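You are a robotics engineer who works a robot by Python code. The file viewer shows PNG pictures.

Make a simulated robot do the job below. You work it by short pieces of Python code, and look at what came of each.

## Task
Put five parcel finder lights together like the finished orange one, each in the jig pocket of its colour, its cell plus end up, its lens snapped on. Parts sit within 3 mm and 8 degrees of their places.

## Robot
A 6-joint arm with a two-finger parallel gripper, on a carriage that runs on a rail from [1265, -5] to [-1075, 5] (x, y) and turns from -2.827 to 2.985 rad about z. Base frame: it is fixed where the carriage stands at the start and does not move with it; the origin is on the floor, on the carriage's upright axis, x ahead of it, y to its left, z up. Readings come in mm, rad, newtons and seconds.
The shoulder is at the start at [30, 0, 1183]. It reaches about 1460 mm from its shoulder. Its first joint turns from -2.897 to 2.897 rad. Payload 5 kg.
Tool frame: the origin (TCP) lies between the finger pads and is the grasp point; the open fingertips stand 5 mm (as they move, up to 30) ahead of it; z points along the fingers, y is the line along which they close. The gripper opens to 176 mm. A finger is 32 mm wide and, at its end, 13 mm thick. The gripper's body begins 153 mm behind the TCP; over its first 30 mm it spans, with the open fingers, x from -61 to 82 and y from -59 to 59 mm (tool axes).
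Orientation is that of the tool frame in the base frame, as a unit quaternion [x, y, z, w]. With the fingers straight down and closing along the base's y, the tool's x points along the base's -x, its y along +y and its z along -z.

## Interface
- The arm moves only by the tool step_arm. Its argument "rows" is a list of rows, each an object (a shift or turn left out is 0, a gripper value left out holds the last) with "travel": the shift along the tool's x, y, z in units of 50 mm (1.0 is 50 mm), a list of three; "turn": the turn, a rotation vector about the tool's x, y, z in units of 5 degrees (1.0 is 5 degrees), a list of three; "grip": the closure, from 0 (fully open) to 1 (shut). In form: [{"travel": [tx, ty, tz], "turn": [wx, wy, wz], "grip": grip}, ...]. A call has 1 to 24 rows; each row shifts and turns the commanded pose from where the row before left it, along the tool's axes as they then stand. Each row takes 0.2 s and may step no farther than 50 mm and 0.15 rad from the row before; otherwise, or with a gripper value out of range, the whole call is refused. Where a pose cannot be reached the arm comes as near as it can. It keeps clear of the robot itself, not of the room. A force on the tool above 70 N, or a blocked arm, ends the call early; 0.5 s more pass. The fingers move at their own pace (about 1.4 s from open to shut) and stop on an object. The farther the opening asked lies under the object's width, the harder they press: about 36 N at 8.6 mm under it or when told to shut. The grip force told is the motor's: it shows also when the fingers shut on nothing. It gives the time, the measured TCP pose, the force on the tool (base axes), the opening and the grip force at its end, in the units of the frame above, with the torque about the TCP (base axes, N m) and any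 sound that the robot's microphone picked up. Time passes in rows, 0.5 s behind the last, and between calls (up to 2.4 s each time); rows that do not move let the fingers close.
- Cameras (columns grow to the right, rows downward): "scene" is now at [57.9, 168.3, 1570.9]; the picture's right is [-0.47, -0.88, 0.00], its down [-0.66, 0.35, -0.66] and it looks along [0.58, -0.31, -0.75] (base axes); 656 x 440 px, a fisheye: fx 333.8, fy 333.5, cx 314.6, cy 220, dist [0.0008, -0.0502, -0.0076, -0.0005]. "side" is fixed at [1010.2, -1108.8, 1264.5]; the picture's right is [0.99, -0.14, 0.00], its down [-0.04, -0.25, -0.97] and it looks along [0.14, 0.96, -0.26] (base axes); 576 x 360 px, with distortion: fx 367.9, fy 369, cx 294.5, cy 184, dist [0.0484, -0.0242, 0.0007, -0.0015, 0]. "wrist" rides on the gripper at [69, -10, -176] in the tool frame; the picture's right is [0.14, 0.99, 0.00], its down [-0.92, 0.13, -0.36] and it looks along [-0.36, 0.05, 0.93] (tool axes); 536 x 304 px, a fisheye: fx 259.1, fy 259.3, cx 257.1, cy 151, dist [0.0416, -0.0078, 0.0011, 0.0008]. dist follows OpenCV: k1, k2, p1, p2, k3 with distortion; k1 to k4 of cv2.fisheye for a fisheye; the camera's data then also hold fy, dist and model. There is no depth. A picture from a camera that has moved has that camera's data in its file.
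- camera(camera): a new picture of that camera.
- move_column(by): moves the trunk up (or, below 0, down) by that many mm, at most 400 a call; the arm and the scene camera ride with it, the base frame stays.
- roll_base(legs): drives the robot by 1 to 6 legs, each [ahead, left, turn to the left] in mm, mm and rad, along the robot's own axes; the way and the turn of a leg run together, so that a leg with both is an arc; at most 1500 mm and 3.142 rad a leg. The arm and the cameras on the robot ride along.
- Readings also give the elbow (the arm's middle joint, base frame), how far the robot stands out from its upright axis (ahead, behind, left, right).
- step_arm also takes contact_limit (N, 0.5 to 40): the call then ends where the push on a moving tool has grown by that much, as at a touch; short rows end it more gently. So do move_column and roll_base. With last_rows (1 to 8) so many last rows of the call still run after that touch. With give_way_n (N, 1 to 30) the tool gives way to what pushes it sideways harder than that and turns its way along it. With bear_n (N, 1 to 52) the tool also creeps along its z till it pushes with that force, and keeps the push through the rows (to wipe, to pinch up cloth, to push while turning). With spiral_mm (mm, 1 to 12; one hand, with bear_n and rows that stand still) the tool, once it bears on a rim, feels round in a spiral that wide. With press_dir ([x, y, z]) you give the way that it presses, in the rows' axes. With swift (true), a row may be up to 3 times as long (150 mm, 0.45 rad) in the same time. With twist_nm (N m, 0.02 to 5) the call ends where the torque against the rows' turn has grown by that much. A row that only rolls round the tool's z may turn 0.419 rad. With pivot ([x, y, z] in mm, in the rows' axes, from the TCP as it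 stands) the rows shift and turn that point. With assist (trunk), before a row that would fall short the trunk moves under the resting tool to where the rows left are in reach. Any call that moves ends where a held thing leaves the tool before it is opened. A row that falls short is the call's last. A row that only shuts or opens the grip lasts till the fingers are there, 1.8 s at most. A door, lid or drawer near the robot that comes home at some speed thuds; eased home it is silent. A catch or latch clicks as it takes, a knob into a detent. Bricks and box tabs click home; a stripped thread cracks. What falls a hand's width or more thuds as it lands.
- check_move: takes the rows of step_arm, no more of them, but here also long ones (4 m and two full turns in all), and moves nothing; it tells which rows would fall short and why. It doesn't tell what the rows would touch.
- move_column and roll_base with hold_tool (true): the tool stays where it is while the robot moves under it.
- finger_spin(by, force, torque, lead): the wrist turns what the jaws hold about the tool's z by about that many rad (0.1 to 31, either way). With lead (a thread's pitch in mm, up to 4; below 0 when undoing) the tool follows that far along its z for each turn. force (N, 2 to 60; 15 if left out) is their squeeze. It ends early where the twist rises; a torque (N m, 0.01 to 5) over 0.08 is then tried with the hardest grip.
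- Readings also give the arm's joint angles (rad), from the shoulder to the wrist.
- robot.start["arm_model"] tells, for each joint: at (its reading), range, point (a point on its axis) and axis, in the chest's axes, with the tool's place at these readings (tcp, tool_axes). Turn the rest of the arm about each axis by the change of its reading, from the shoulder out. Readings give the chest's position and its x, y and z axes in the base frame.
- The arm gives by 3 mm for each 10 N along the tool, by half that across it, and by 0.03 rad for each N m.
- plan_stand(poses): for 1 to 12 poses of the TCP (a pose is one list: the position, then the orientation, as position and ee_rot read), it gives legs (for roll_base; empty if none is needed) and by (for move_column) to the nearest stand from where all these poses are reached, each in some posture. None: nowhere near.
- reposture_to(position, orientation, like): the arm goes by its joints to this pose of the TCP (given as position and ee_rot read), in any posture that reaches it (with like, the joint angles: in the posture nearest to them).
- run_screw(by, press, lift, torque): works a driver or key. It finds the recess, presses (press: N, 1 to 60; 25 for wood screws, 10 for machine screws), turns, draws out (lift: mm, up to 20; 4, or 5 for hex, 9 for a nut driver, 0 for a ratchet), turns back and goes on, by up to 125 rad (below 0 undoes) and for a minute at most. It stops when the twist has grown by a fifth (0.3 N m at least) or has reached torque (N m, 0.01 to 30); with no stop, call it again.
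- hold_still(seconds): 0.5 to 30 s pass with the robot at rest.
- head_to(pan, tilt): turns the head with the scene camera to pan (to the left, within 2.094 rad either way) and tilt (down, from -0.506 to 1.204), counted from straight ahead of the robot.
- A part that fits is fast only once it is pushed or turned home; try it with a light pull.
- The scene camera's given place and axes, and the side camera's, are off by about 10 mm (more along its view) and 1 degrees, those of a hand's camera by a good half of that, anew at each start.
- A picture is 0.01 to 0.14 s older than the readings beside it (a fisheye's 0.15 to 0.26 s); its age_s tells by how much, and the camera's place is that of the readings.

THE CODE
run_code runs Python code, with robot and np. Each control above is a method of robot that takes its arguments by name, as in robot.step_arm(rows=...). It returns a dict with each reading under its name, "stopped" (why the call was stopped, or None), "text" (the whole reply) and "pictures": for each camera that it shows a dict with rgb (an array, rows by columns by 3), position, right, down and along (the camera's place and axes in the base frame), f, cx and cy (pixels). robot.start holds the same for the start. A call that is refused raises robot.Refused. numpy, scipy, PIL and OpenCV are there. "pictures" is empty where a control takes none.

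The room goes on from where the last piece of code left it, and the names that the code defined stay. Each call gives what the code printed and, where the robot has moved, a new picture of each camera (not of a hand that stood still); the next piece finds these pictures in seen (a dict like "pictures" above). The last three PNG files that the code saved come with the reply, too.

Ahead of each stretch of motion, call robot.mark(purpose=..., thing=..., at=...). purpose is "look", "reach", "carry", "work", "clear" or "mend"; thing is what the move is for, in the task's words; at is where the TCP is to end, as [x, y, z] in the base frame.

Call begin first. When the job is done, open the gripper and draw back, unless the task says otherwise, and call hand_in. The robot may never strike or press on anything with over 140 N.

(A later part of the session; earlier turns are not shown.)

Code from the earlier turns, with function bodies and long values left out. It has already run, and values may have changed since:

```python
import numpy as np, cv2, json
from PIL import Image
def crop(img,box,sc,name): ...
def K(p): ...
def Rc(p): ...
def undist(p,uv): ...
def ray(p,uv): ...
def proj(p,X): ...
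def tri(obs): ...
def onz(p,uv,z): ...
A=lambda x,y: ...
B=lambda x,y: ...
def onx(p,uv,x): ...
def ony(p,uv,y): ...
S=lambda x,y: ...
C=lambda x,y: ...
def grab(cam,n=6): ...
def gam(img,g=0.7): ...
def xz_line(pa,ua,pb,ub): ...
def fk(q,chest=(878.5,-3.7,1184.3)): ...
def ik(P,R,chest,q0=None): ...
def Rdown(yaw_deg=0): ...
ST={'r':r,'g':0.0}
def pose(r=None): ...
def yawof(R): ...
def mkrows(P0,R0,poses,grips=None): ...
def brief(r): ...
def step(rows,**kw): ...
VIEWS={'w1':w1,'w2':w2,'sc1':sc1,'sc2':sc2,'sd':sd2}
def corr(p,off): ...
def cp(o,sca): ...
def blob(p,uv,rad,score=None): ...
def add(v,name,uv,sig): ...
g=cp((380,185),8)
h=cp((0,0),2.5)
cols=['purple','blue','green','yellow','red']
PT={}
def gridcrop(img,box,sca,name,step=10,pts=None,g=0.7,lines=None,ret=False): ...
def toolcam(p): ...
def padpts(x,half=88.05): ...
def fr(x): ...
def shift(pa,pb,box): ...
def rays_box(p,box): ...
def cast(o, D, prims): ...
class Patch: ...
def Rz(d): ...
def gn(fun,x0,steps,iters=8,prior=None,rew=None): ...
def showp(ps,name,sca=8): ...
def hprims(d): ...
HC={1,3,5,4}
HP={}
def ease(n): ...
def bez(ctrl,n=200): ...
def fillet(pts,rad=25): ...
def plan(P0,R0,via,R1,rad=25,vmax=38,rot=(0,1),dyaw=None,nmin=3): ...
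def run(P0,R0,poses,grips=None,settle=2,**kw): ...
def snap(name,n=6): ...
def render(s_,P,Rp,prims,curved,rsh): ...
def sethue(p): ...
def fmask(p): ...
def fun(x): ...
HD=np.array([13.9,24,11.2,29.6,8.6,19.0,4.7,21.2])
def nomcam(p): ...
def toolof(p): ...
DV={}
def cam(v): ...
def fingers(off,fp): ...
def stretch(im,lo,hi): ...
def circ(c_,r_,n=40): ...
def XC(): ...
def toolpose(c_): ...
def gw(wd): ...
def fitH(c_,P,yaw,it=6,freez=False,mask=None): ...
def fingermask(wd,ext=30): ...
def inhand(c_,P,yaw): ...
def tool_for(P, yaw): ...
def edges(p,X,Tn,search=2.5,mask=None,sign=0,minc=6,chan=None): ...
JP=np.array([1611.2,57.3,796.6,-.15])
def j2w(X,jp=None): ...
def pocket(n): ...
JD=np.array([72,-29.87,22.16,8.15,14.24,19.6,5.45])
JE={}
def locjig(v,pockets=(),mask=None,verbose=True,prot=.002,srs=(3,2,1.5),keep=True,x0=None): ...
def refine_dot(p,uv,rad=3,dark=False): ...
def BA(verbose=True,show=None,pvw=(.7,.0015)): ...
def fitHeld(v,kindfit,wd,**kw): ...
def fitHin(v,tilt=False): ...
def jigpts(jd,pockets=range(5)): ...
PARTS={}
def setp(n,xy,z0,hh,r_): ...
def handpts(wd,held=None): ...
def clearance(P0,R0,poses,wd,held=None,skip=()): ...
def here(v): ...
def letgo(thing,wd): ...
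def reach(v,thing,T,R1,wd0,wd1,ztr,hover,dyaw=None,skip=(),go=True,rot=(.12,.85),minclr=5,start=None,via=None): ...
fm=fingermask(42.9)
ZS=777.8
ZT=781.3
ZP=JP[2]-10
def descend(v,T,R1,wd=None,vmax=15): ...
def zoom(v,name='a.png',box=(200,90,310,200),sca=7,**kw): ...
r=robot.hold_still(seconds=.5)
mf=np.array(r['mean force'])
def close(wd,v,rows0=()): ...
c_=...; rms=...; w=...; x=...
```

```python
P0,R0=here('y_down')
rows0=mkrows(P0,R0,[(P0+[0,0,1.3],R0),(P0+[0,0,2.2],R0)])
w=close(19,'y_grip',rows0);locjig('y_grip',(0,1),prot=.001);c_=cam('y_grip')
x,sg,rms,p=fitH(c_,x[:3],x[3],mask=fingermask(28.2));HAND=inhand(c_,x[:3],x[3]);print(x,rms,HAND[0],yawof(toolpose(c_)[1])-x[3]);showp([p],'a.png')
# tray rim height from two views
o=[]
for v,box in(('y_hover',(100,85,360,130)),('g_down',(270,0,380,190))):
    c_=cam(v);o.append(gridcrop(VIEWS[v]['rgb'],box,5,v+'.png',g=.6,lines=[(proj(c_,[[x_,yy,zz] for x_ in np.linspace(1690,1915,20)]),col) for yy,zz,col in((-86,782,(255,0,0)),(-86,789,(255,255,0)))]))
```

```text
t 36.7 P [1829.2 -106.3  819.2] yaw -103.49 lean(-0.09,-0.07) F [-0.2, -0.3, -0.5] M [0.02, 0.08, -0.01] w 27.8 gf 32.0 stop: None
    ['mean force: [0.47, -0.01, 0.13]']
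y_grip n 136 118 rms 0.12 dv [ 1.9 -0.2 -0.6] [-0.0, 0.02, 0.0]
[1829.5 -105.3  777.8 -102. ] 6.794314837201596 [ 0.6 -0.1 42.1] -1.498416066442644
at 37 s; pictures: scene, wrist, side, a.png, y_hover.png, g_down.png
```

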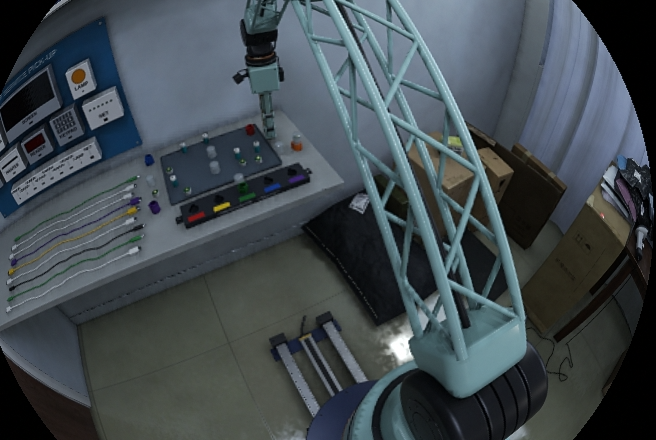

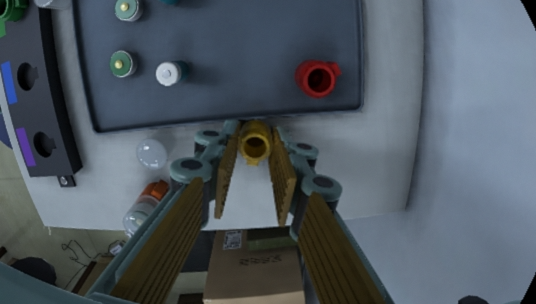

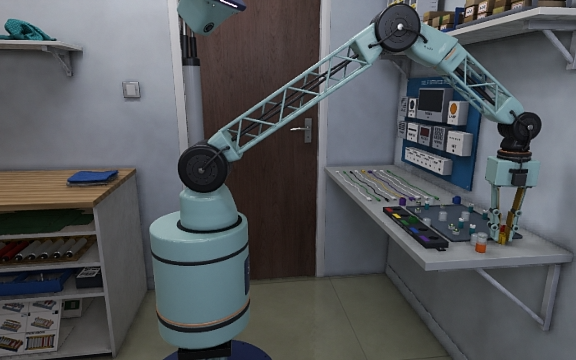

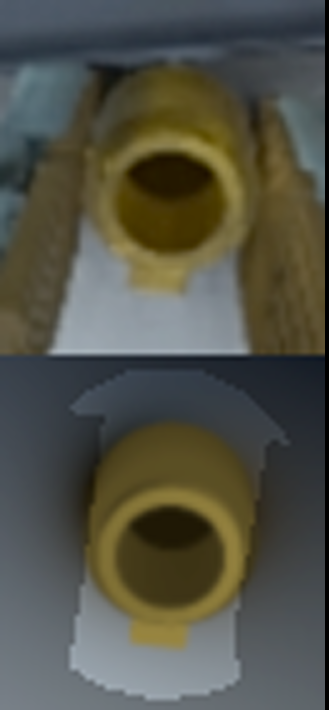

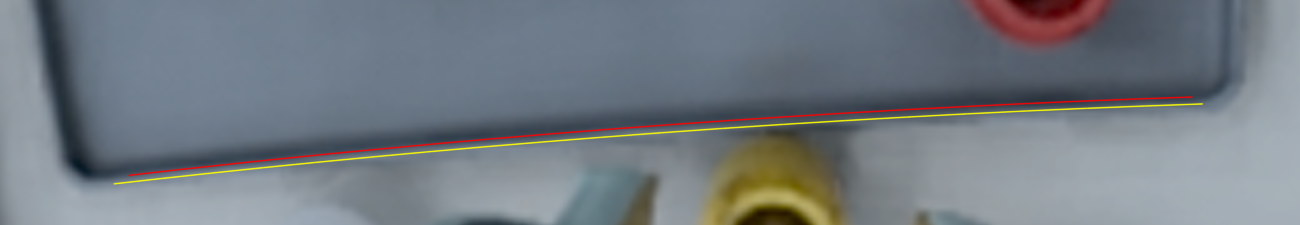

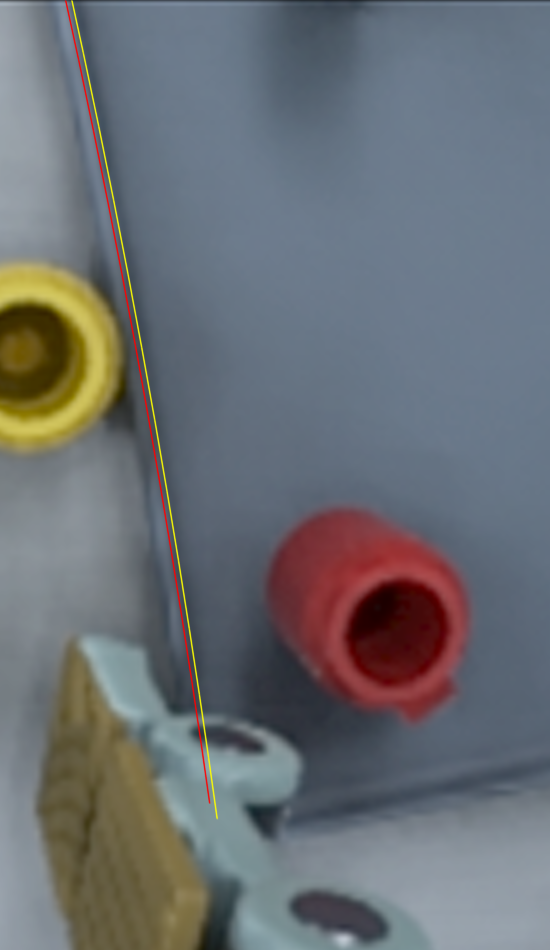

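```python
def carry(v,thing,name,P,yaw,r_,ztr,hover,wd,dyaw=None,rot=(.12,.8),go=True,R1=None,skip=(),minclr=5,via=None,end=None):
    P0,R0=here(v)
    if R1 is None: T,R1=tool_for(P,yaw)
    else: T=np.array(P)-R1@HAND[0]
    Th=T+[0,0,hover];via=[[P0[0],P0[1],ztr],[Th[0],Th[1],ztr],Th] if via is None else via
    ps_=plan(P0,R0,via,R1,rad=[min(45,(ztr-P0[2])*.55)]+[30]*(len(via)-3)+[min(40,(ztr-Th[2])*.6)],vmax=38,rot=rot,dyaw=dyaw)
    cl=clearance(P0,R0,ps_,wd,(HAND[0],r_,HAND[1]),skip=(name,)+tuple(skip));print('  rows',len(ps_))
    if not go: return ps_
    assert cl>minclr
    robot.mark(purpose="carry",thing=thing,at=np.round(T-[0,0,end or 0],0).tolist());PARTS.pop(name,None)
    return run(P0,R0,ps_,None,settle=3)
FULL=set()
def free_p(n): return tuple(i for i,c_ in enumerate(cols) if c_!=n and c_ not in FULL)
def occl(v):
    p=VIEWS[v];m=cv2.dilate(fingermask(p['gw']).astype(np.uint8),np.ones((7,7)));c_=cam(v)
    for n,o in PARTS.items():
        if n.startswith('j_'):
            pts=np.r_[circ(np.r_[o['xy'],JP[2]],17,12),circ(np.r_[o['xy'],o['top']],17,12)];cv2.fillConvexPoly(m,cv2.convexHull(np.round(proj(c_,pts)).astype(np.int32)),1)
    return m>0
def atjig(v,n):
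    snap(v);locjig(v,free_p(n),mask=occl(v),prot=.001,keep=False);return cam(v)
def measH(v,n):
    atjig(v,n);(Pp,Rp),p=fitHin(v,False);Pt,Rt=here(v);Pn=Pt+Rt@HAND[0];Rn=Rt@HAND[1]
    e=Pp-pocket(n);ey=np.degrees(np.arctan2(Rp[1,0],Rp[0,0]))-JP[3]
    print('  part-pocket',e.round(2).tolist(),'yaw %.1f'%ey,'| by grasp',(Pn-pocket(n)).round(2).tolist(),'yaw %.1f'%(np.degrees(np.arctan2(Rn[1,0],Rn[0,0]))-JP[3]),'tilt',np.degrees(Rp[:2,2]));return e,ey,Pn-pocket(n),np.degrees(np.arctan2(Rn[1,0],Rn[0,0]))-JP[3]
FULL.add('green')
carry('y_grip',"yellow housing to the yellow jig pocket",'h_yellow',pocket('yellow'),JP[3],19,888,10,28,end=10)
e,ey,en,eyn=measH('y_pk','yellow');zoom('y_pk',g=.5)
```

```text
clearance [('h_red', np.float64(22.6)), ('lens1', np.float64(27.5)), ('cell1', np.float64(29.3)), ('j_green', np.float64(29.8))]
  rows 21
t 41.6 P [1609.4  127.1  845.6] yaw -1.38 lean(0.23,0.23) F [-0.1, 0.4, 0.2] M [0.0, -0.01, -0.03] w 27.8 gf 31.4 stop: None
    ['mean force: [0.27, 0.07, -0.37]']
  err vs aim [-1.8 -1.9 -2.6] [0.25, -0.16, 0.25]
y_pk n 261 261 rms 0.11 dv [-2.6 -0.9  0.1] [-0.01, 0.0, -0.01]
in-hand change [0.01, -0.05, 0.43] rms 8.4
  part-pocket [-2.32, -1.83, 8.04] yaw 0.5 | by grasp [-2.33, -1.78, 8.04] yaw 0.1 tilt [-0.  -0.1]
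at 42 s; pictures: scene, wrist, side, a.png
```

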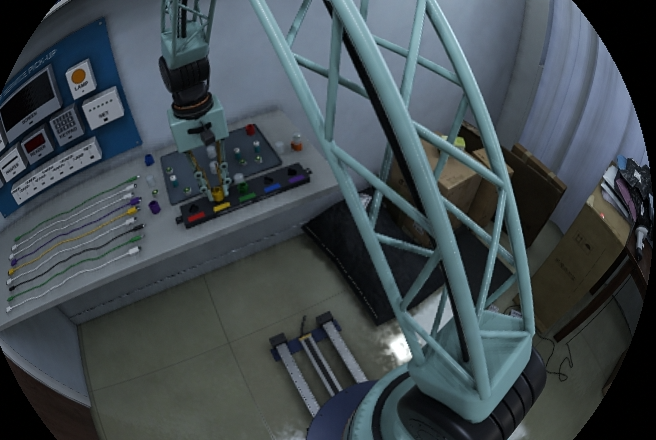

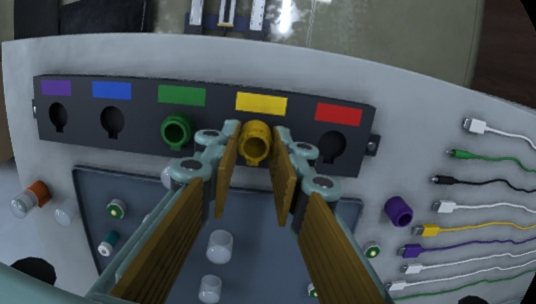

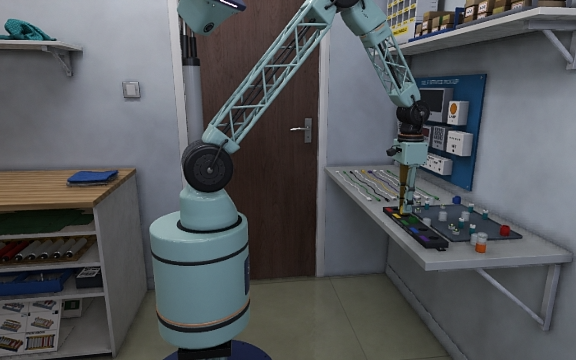

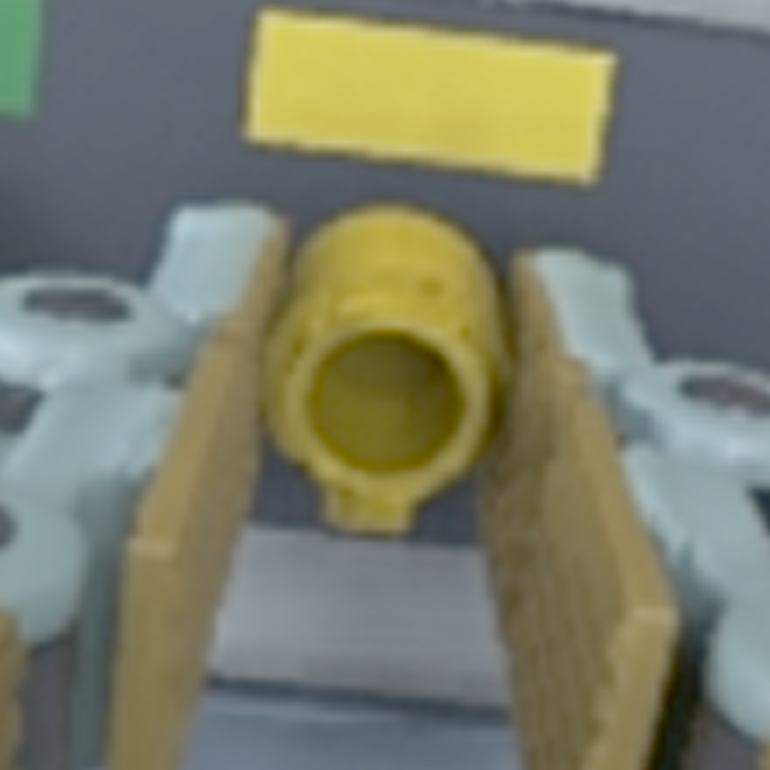

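```python
def nudge(v,d,dyaw=0,n=3,settle=2):
    P0,R0=here(v);d=np.array(d,float)
    fr_={1:[1],2:[.7,1],3:[.6,.92,1],4:[.45,.8,.96,1]}[n];fz={1:[1],2:[.5,1],3:[.35,.75,1],4:[.25,.6,.87,1]}[n]
    poses=[(P0+np.r_[d[:2]*a,d[2]*b],Rz(dyaw*a)@R0) for a,b in zip(fr_,fz)]
    return step(mkrows(P0,R0,poses)+[{'travel':[0,0,0]}]*settle)
nudge('y_pk',[-e[0],-e[1],2.5-e[2]],-.3)
e,ey,en,eyn=measH('y_pk2','yellow')
```

```text
t 42.7 P [1612.5  131.   840.8] yaw -1.38 lean(0.23,0.23) F [-0.6, -0.5, -0.7] M [-0.02, -0.01, 0.0] w 27.8 gf 31.6 stop: None
    ['mean force: [-0.07, 0.1, -0.48]']
y_pk2 n 261 261 rms 0.11 dv [-2.  -0.7  0.4] [0.0, -0.05, -0.04]
in-hand change [0.02, -0.04, 0.51] rms 8.2
  part-pocket [0.26, -0.15, 2.62] yaw 0.6 | by grasp [0.24, -0.11, 2.62] yaw 0.1 tilt [ 0.  -0.2]
at 43 s; pictures: scene, wrist, side
```

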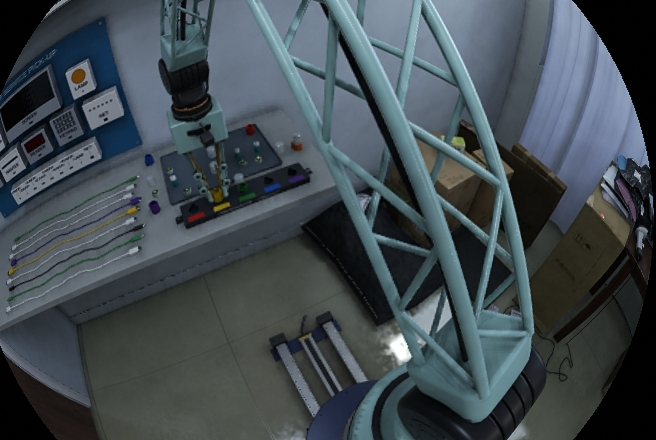

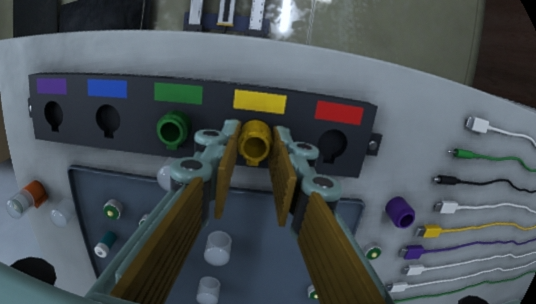

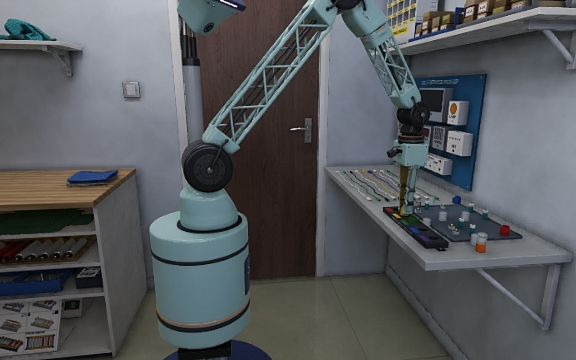

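```python
def insert(v,dxy,zs,lim=8,**kw):
    P0,R0=here(v)
    return step(mkrows(P0,R0,[(P0+np.r_[dxy[0],dxy[1],-z],R0) for z in zs]),contact_limit=lim,**kw)
def zsteps(gap,depth,over=3.5,fine=1.3,mid=2.2):
    zs=[];z=0
    while z<gap+depth+over:
        z+=fine if (z<gap+1.5 or z>gap+depth-2.5) else mid;zs.append(z)
    return zs
insert('y_pk2',(-.3,.13),zsteps(e[2],10))
e,ey,en,eyn=measH('y_in','yellow');zoom('y_in',g=.5)
```

```text
t 45.2 P [1613.4  130.7  827.6] yaw -1.38 lean(0.23,0.23) F [-1.0, -0.7, 8.6] M [-0.11, 0.12, 0.0] w 27.8 gf 30.9 stop: None
y_in n 260 260 rms 0.11 dv [-0.9 -0.3 -0.2] [-0.01, -0.06, -0.08]
in-hand change [0.19, -0.04, 0.56] rms 6.8
  part-pocket [0.65, 0.34, -10.07] yaw 0.6 | by grasp [0.46, 0.38, -10.07] yaw 0.1 tilt [ 0.  -0.1]
at 45 s; pictures: scene, wrist, side, a.png
```

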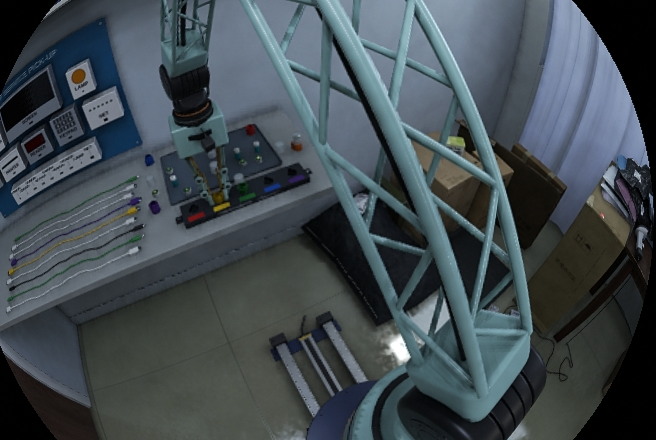

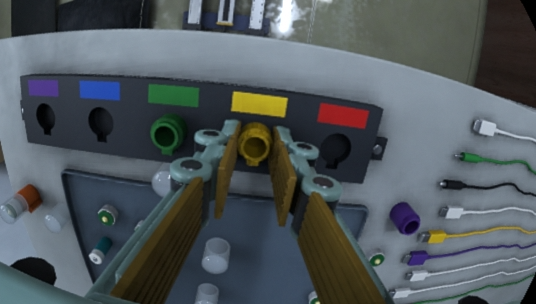

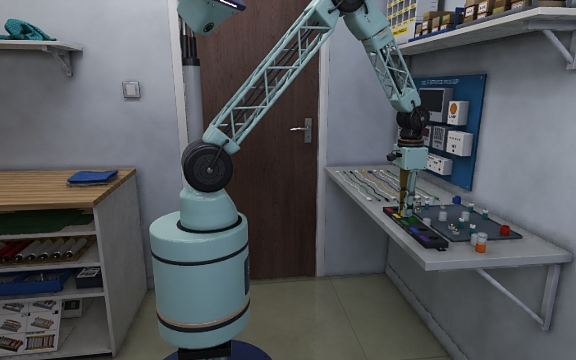

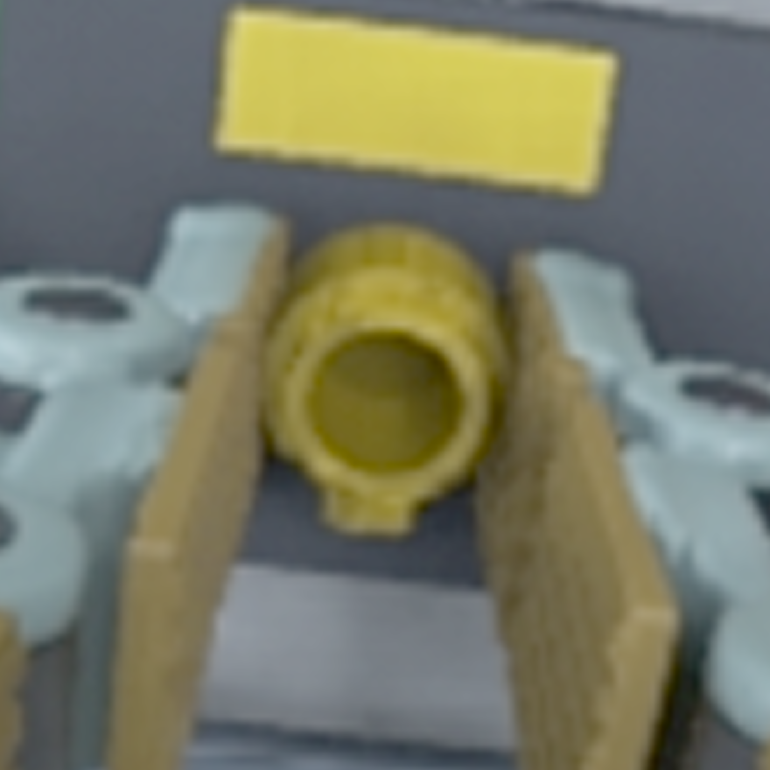

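```python
def letgo(thing,wd,up=None):
    P,R=pose();robot.mark(purpose="clear",thing=thing,at=P.round(0).tolist())
    if up is None: up=max(ST['r']['wrist_force'][2]-1,0)*.3
    rows=[{'travel':(R.T@[0,0,up/50]).tolist(),'grip':gw(wd)}] if up>.4 else []
    return step(rows+[{'grip':gw(wd)}])
letgo("yellow housing",42);setp('j_yellow',pocket('yellow'),ZP,30,15);FULL.add('yellow')
c_=atjig('y_rel','yellow');print(here('y_rel')[0])
def fitH3(vs,P,yaw):
    ps=[sethue(Patch(cam(v),P,21,32,fingermask(VIEWS[v]['gw']))) for v in vs]
    x,sg,rms=gn(lambda x:np.concatenate([p.render(x[:3],Rz(x[3]),hprims(HD),HC,HD[0]) for p in ps]),np.r_[P,yaw],[.3,.3,.3,2],6,rew=lambda:[p.reweight() for p in ps]);return x,sg,rms,ps
x,sg,rms,ps=fitH3(['g_rel','y_rel','y_pk','y_down'],np.r_[pocket('green')[:2],ZP],0);print(x-np.r_[pocket('green'),0],sg,rms);showp(ps,'a.png')
x,sg,rms,ps=fitH3(['y_rel'],np.r_[pocket('yellow')[:2],ZP],0);print(x-np.r_[pocket('yellow'),0],sg,rms)
print(shift(VIEWS['y_in'],VIEWS['y_rel'],(246,136,266,158)),shift(VIEWS['y_in'],VIEWS['y_rel'],(225,85,295,120)))
```

```text
t 45.9 P [1612.2  129.7  828.8] yaw -1.38 lean(0.12,0.11) F [0.1, 1.5, 3.0] M [0.11, 0.05, 0.01] w 42.0 gf 0.1 stop: None
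y_rel n 257 257 rms 0.11 dv [-1.7 -0.6 -0.3] [-0.01, -0.03, -0.04]
[1611.2  129.3  828.8]
[-0.3  0.1 -9.3 -1.1] [0.  0.  0.  0.3] 4.218262466383149
[-0.3  0.2 -8.5 -0.3] [0.1 0.  0.2 0.3] 6.325325270906788
([-0.3, -0.18], 0.9597) ([0.03, 0.46], 0.991)
at 46 s; pictures: scene, wrist, side, a.png
```

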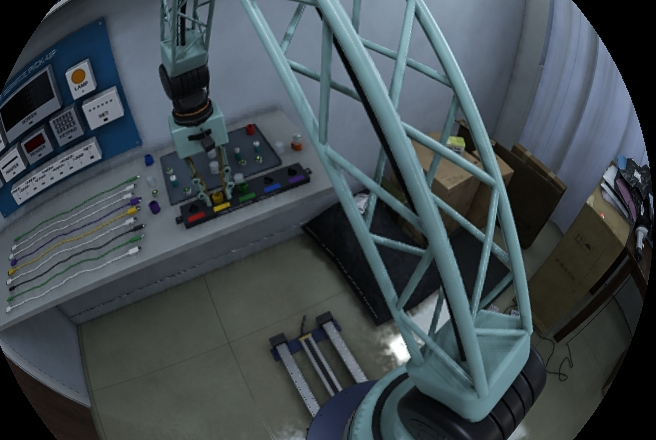

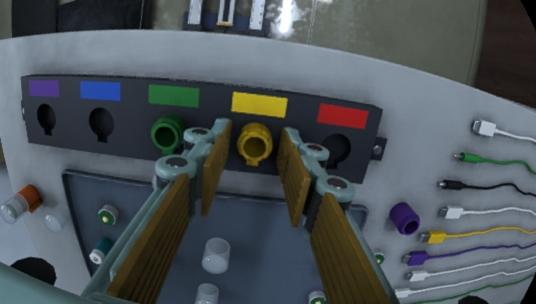

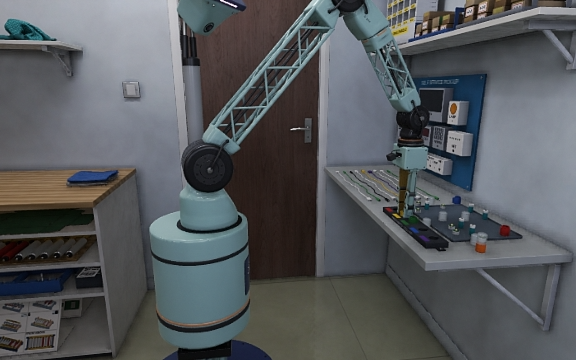

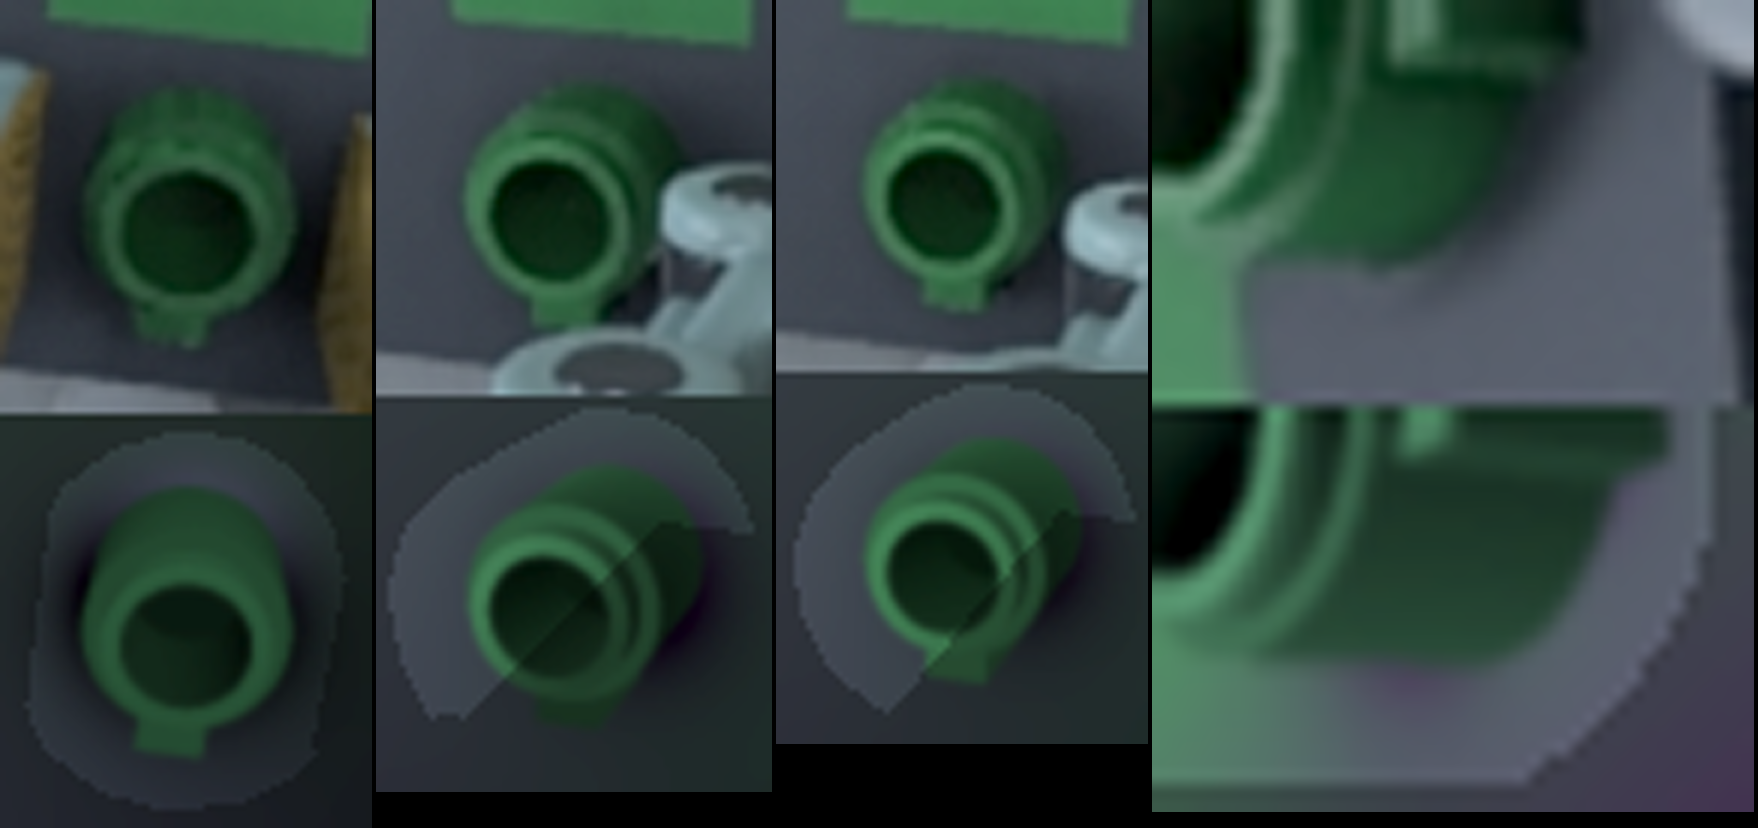

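```python
EXT=33.
def hprims_j(dep):
    R_,H1,Rn,H,Rb,Lx,Lw,Lz=HD
    return [('cyl',1,2,R_,0,H1-dep,Rn-.01),('cyl',3,4,Rn,H1-dep,H-dep,Rb,5,3-dep,6),('box',(7,8,9,10),Rb+.5,Lx,Lw,0,Lz-dep)]
def fitHJ(vs,n,dep=10,free=True):
    P=pocket(n);ps=[sethue(Patch(cam(v),P,21,22,fingermask(VIEWS[v]['gw']))) for v in vs]
    x,sg,rms=gn(lambda x:np.concatenate([p.render(P+np.r_[x[:2],0],Rz(x[2]),hprims_j(x[3] if free else dep),HC,HD[0]) for p in ps]),np.r_[0,0,0,dep][:4 if free else 3],[.3,.3,2,.4][:4 if free else 3],6,rew=lambda:[p.reweight() for p in ps]);return x,sg,rms,ps
def fingermask(wd,ext=32):
    X=XC();m=np.zeros((304,536),np.uint8)
    for sy in(-1,1):
        for (z0,z1,y0,y1,hw) in[(-12,ext,wd/2-.2,wd/2+13,16),(-20,6,wd/2+5,wd/2+27,20),(-64,-12,wd/2,wd/2+24,16),(-72,-45,wd/2+8,wd/2+30,20),(-153,-62,wd/2+3,max(wd/2+24,44),16)]:
            pts=np.array([[sx*hw,sy*y,z] for sx in(-1,1) for y in(y0,y1) for z in np.linspace(z0,z1,4)])
            cv2.fillConvexPoly(m,cv2.convexHull(np.round(proj(X,pts)*4).astype(np.int32)),1,8,2)
    return m>0
im=gam(VIEWS['y_rel']['rgb']).copy();m=fingermask(42);im[m]=(im[m]*.6+[100,0,0]).astype(np.uint8);gridcrop(im,(100,70,420,304),3.5,'b.png',g=None)
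for vs in(['g_rel','y_rel','y_pk','y_down'],['g_rel','y_hover','y_down'],['g_rel','y_pk','y_pk2']):
    x,sg,rms,ps=fitHJ(vs,'green');print(x.round(2).tolist(),sg.round(2).tolist(),rms)
showp(ps,'a.png')
x,sg,rms,ps=fitHJ(['y_rel'],'yellow');print(x.round(2).tolist(),sg.round(2).tolist(),rms)
```

```text
[-0.24, 0.12, -1.98, 9.58] [0.02, 0.02, 0.26, 0.03] 3.4577302658457563
[-0.4, 0.06, -1.85, 9.41] [0.04, 0.03, 0.36, 0.05] 5.5131562958340865
[-0.68, 0.44, -1.14, 8.29] [0.02, 0.02, 0.31, 0.06] 3.0522438079449894
[-0.57, 0.19, -0.23, 7.98] [0.06, 0.02, 0.24, 0.15] 5.346020658430528
at 46 s; pictures: b.png, a.png
```

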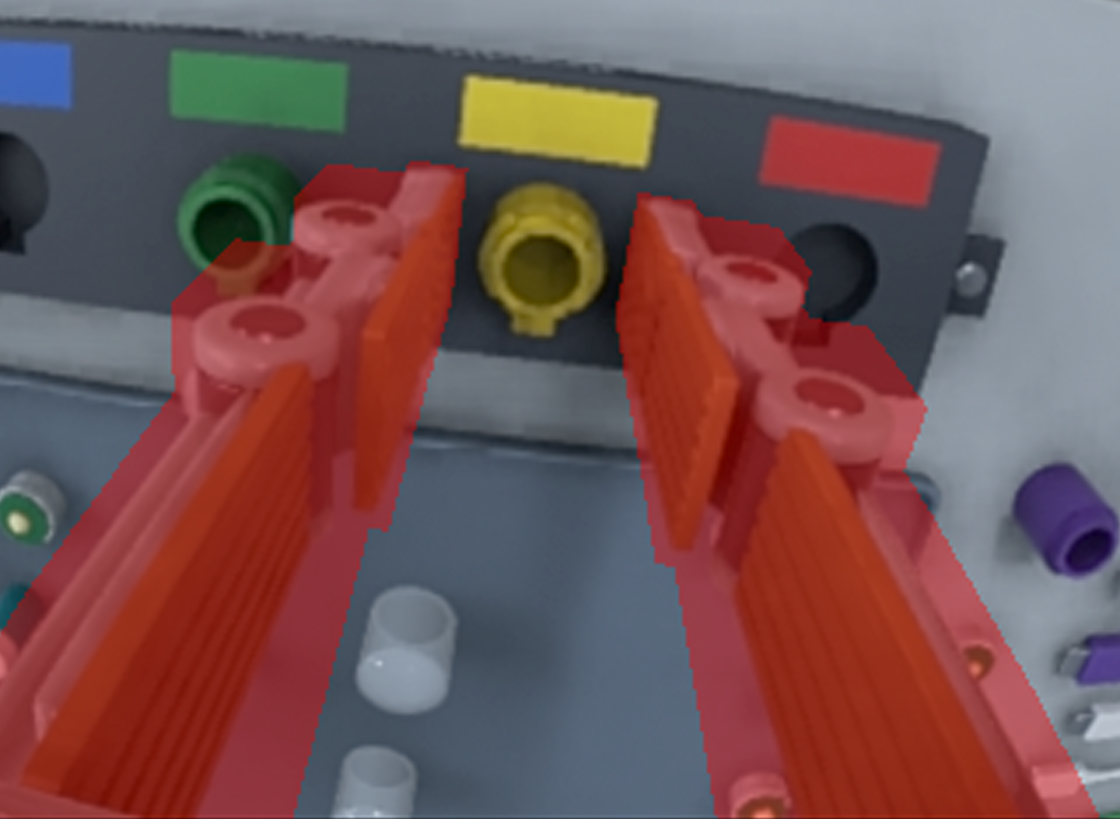

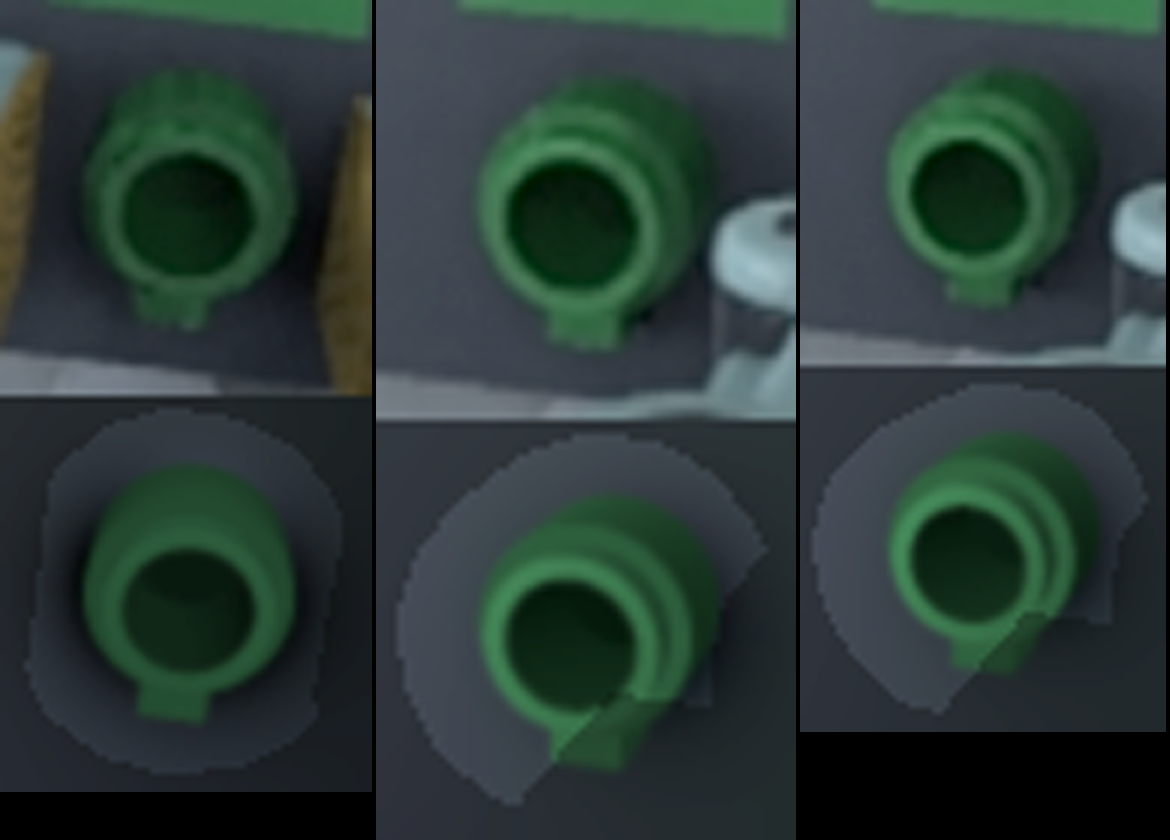

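```python
c_=cam('y_hover');im=stretch(VIEWS['y_hover']['f32'],10,110)
o=[gridcrop(im,(38,50,88,150),9,None,g=None,ret=True,lines=None if d is None else [proj(c_,circ(pocket(n)-[0,0,d],JD[4]+.1)) for n in('purple','blue')]) for d in(None,8,10,12)]
Image.fromarray(np.hstack(o)).save('a.png')
```

```text
at 46 s; pictures: a.png
```

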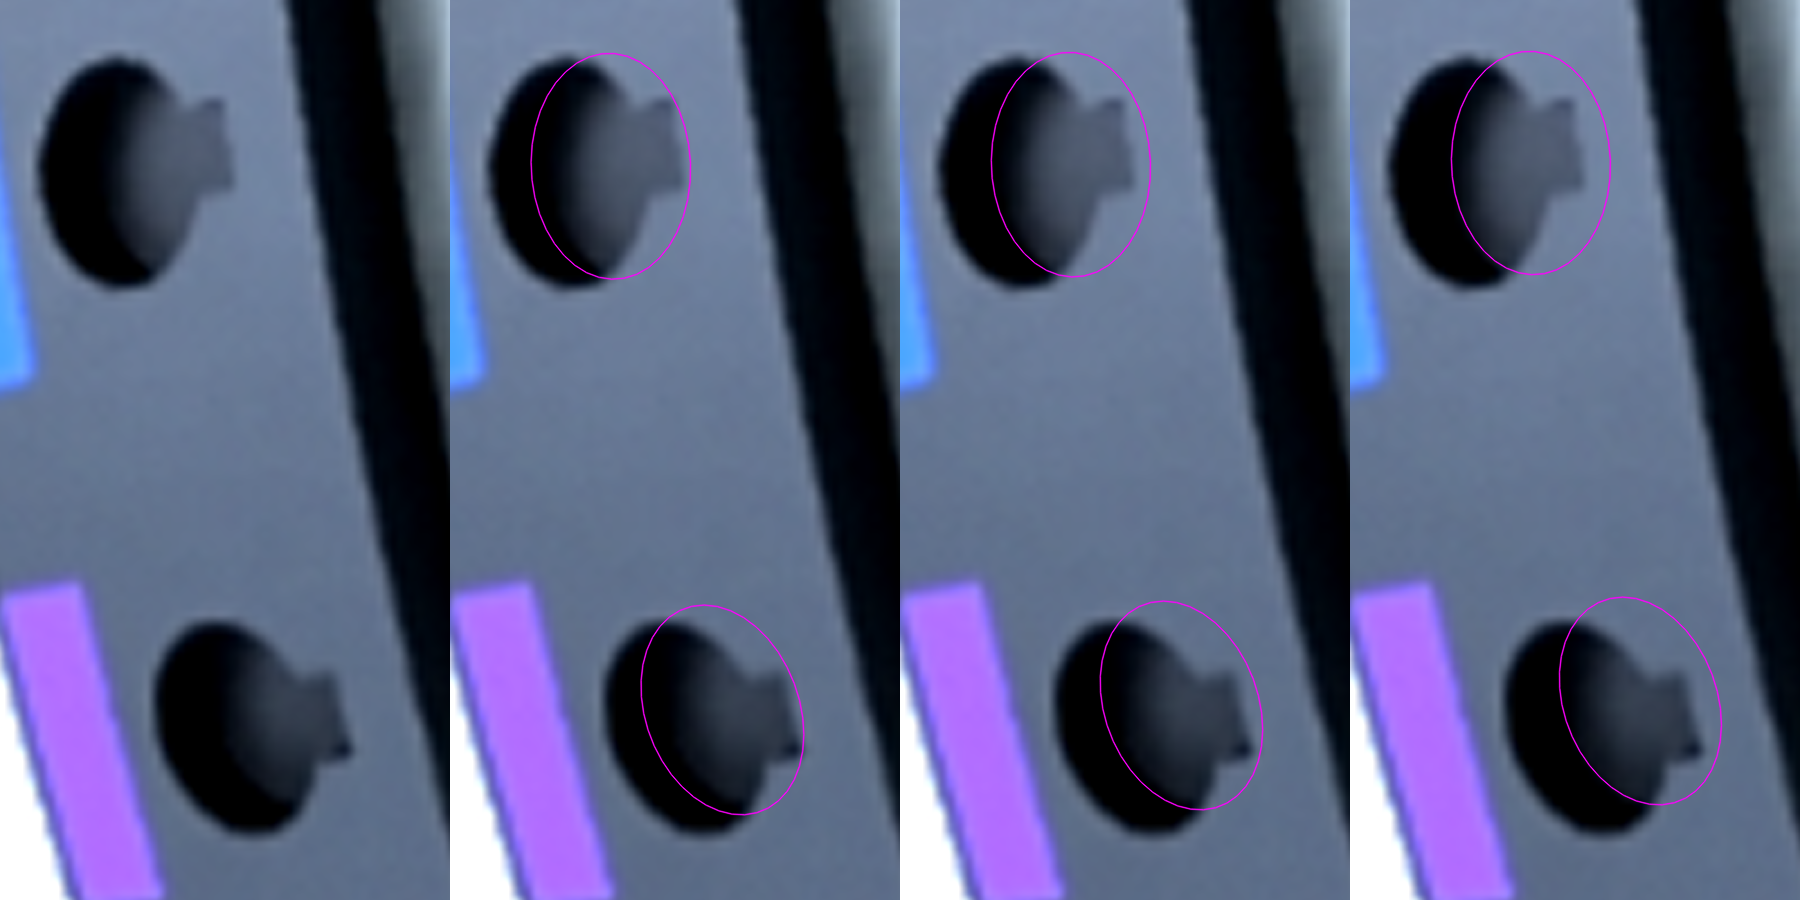

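```python
c_=cam('y_hover');p=VIEWS['y_hover']
gridcrop(p['rgb'],(30,100,130,220),8,'a.png',g=.5)
im=p['f32'].mean(2)
for v_ in(40,70,100,130):
    row=im[v_];d=np.diff(row);seg=slice(60,105)
    i0=60+np.argmin(d[seg]);i1=i0+np.argmax(d[i0:i0+15])
    cen=lambda i,s_:(np.maximum(s_*d[i-2:i+3],0)*(np.arange(i-2,i+3)+.5)).sum()/np.maximum(s_*d[i-2:i+3],0).sum()
    X=onz(c_,(cen(i0,-1),v_),JP[2]);print(X,onx(c_,(cen(i1,1),v_),X[0]))
print(tri([(cam('g_pk'),h(93,80)),(cam('y_hover'),h(144,521)),(cam('w1'),(343,101.5)),(cam('sd'),g(362,622))]))
print(tri([(cam('g_hover'),h(548,549)),(cam('y_hover'),h(973,490)),(cam('w3'),h(459,632)-[.2,1.3]),(cam('g_down2'),(262,274))]))
```

```text
[1682.9    1.2  796.1] [1682.9    1.3  784.5]
[1682.8  -29.5  796.1] [1682.8  -30.5  784.8]
[1642.2  -55.1  796.1] [1642.2  -58.8  778. ]
[1642.4  -89.1  796.1] [1642.4  -94.7  778.2]
(array([1524.2, -208.9,  774.5]), [0.6, 2.2, 4.2, 3.1])
(array([1994.2, -209.1,  769.7]), [1.5, 1.3, 1.4, 1.1])
at 46 s; pictures: a.png
```

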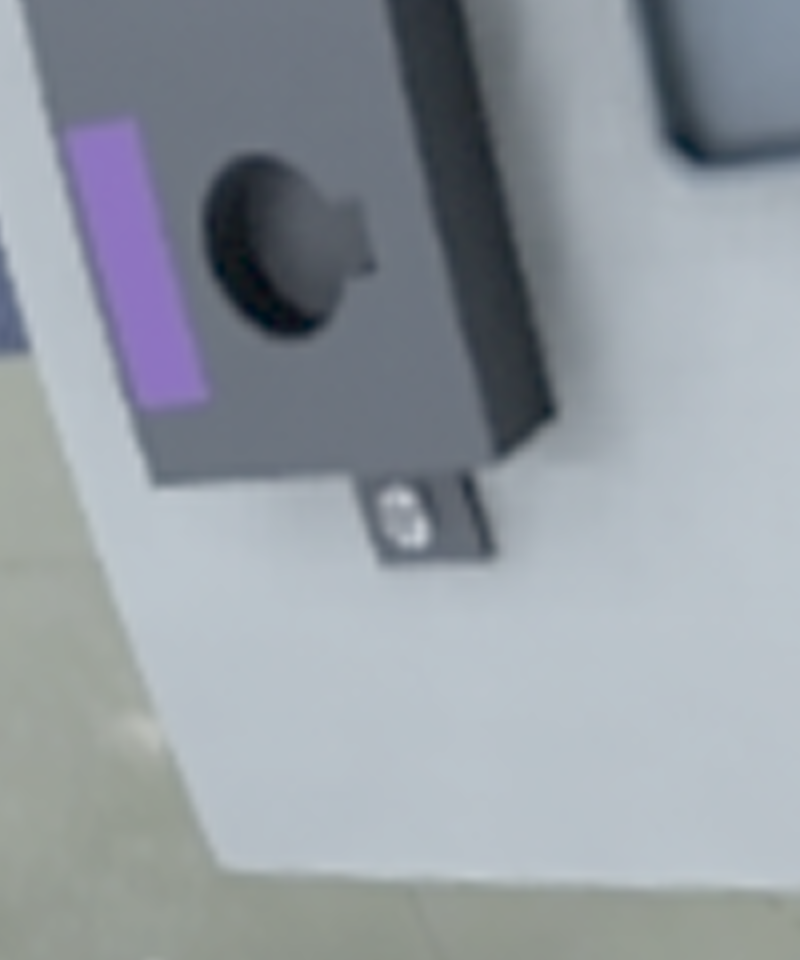

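```python
def handpts(wd,held=None):
    pts=[]
    for sy in(-1,1):
        for x in(-16,-8,0,8,16):
            for y in(wd/2,wd/2+6.5,wd/2+13): pts.append((x,sy*y,EXT))
        for x in(-20,0,20):
            for y in(wd/2+5,wd/2+16,wd/2+27): pts.append((x,sy*y,4))
    if held is not None:
        c_,r_,Rh=held
        for t in np.arange(0,6.28,.5): pts.append(c_+Rh@[r_*np.cos(t),r_*np.sin(t),0])
    return np.array(pts)
GH=46.
T=np.r_[PT['h_red'][:2],ZT+GH]
reach('y_rel',"red housing",T,Rdown(24.3),42,42,888,36)
w=snap('r_hover');c_=cam('r_hover');x,sg,rms,p=fitH(c_,np.r_[PT['h_red'][:2],ZT],24.3,mask=fingermask(42));print(x,rms,here('r_hover')[0]);showp([p],'a.png')
```

```text
clearance [('j_yellow', np.float64(5.6)), ('j_green', np.float64(12.6)), ('h_red', np.float64(19.2)), ('wall', np.float64(25.5))]
  rows 13
t 49.2 P [1880.3  -56.4  863.4] yaw 24.24 lean(0.38,-0.15) F [0.2, 0.1, -0.7] M [0.02, 0.01, 0.0] w 42.0 gf 0.0 stop: None
    ['mean force: [0.38, -0.13, -0.43]']
  err vs aim [0.6 0.2 0.1] [-0.15, -0.38, -0.06]
[1881.1  -55.2  781.3   24.8] 3.7108086838575334 [1879.8  -55.7  863.7]
at 49 s; pictures: scene, wrist, side, a.png
```

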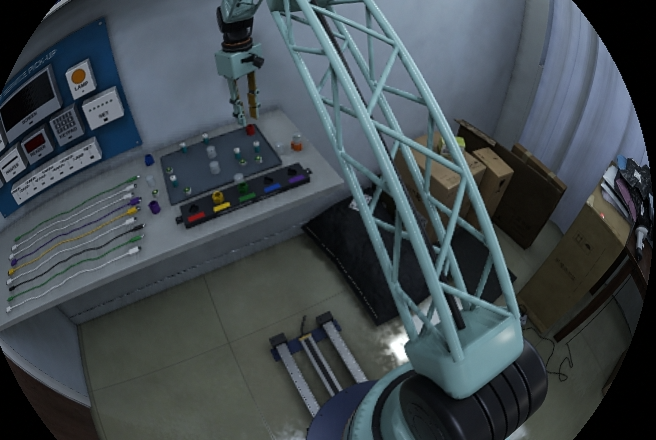

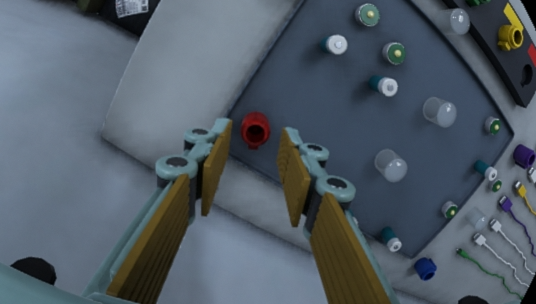

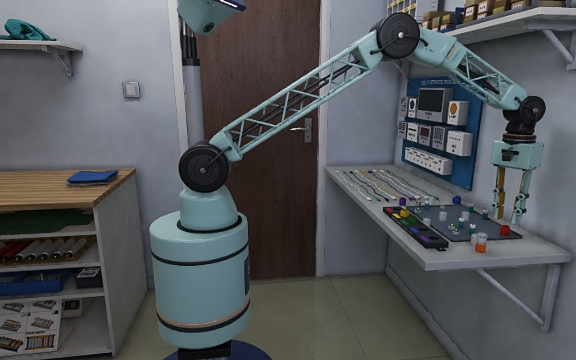

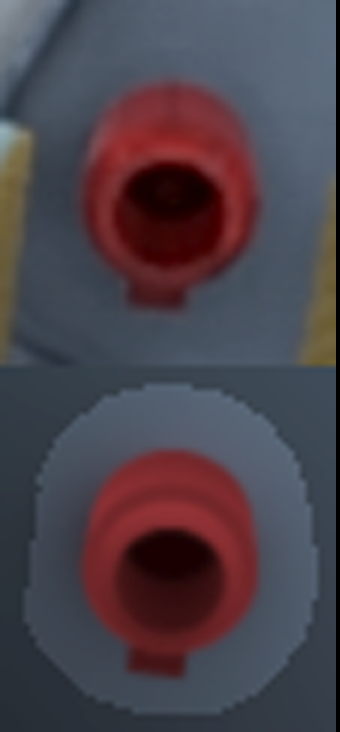

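```python
def fitH_down(v,x,wd):
    snap(v);c_=cam(v);x,sg,rms,p=fitH(c_,x[:3],x[3],mask=fingermask(wd));ih=inhand(c_,x[:3],x[3]);print('  ',v,x,'rms %.1f'%rms,'in tool',ih[0],'dyaw %.1f'%(yawof(toolpose(c_)[1])-x[3]));return x,rms,ih,p
def sat_ok(p):
    Y=p.img[p.m];return (Y.max(1)-Y.min(1)>25).mean()
descend('r_hover',np.r_[x[:2],ZT+GH],Rdown(x[3]))
x,rms,ih,p=fitH_down('r_down',x,42);print(sat_ok(p))
if rms<9 and abs(ih[0][:2]).max()<2.5 and sat_ok(p)>.2 and abs(ST['r']['wrist_force'][2])<2.5:
    close(19,'r_grip');x,rms,HAND,p=fitH_down('r_grip',x,28);showp([p],'a.png')
```

```text
t 50.7 P [1880.1  -55.7  827.1] yaw 24.60 lean(-0.02,0.11) F [-0.2, 0.3, 0.0] M [0.0, 0.04, 0.01] w 42.0 gf 0.0 stop: None
  err vs aim [-1.  -0.5 -0.2] [0.11, 0.02, -0.19]
   r_down [1879.6  -55.1  781.3   25.8] rms 5.8 in tool [-1.7 -1.  44.3] dyaw -1.1
0.33929222911346224
t 51.6 P [1880.1  -56.   827.4] yaw 24.60 lean(-0.11,-0.02) F [0.6, -0.7, -0.4] M [0.01, -0.01, 0.02] w 27.9 gf 28.8 stop: None
    ['mean force: [-0.09, -0.15, 0.35]']
   r_grip [1881.8  -55.3  781.3   25.7] rms 4.9 in tool [-2.1  0.2 46.5] dyaw -0.9
at 52 s; pictures: scene, wrist, side, a.png
```

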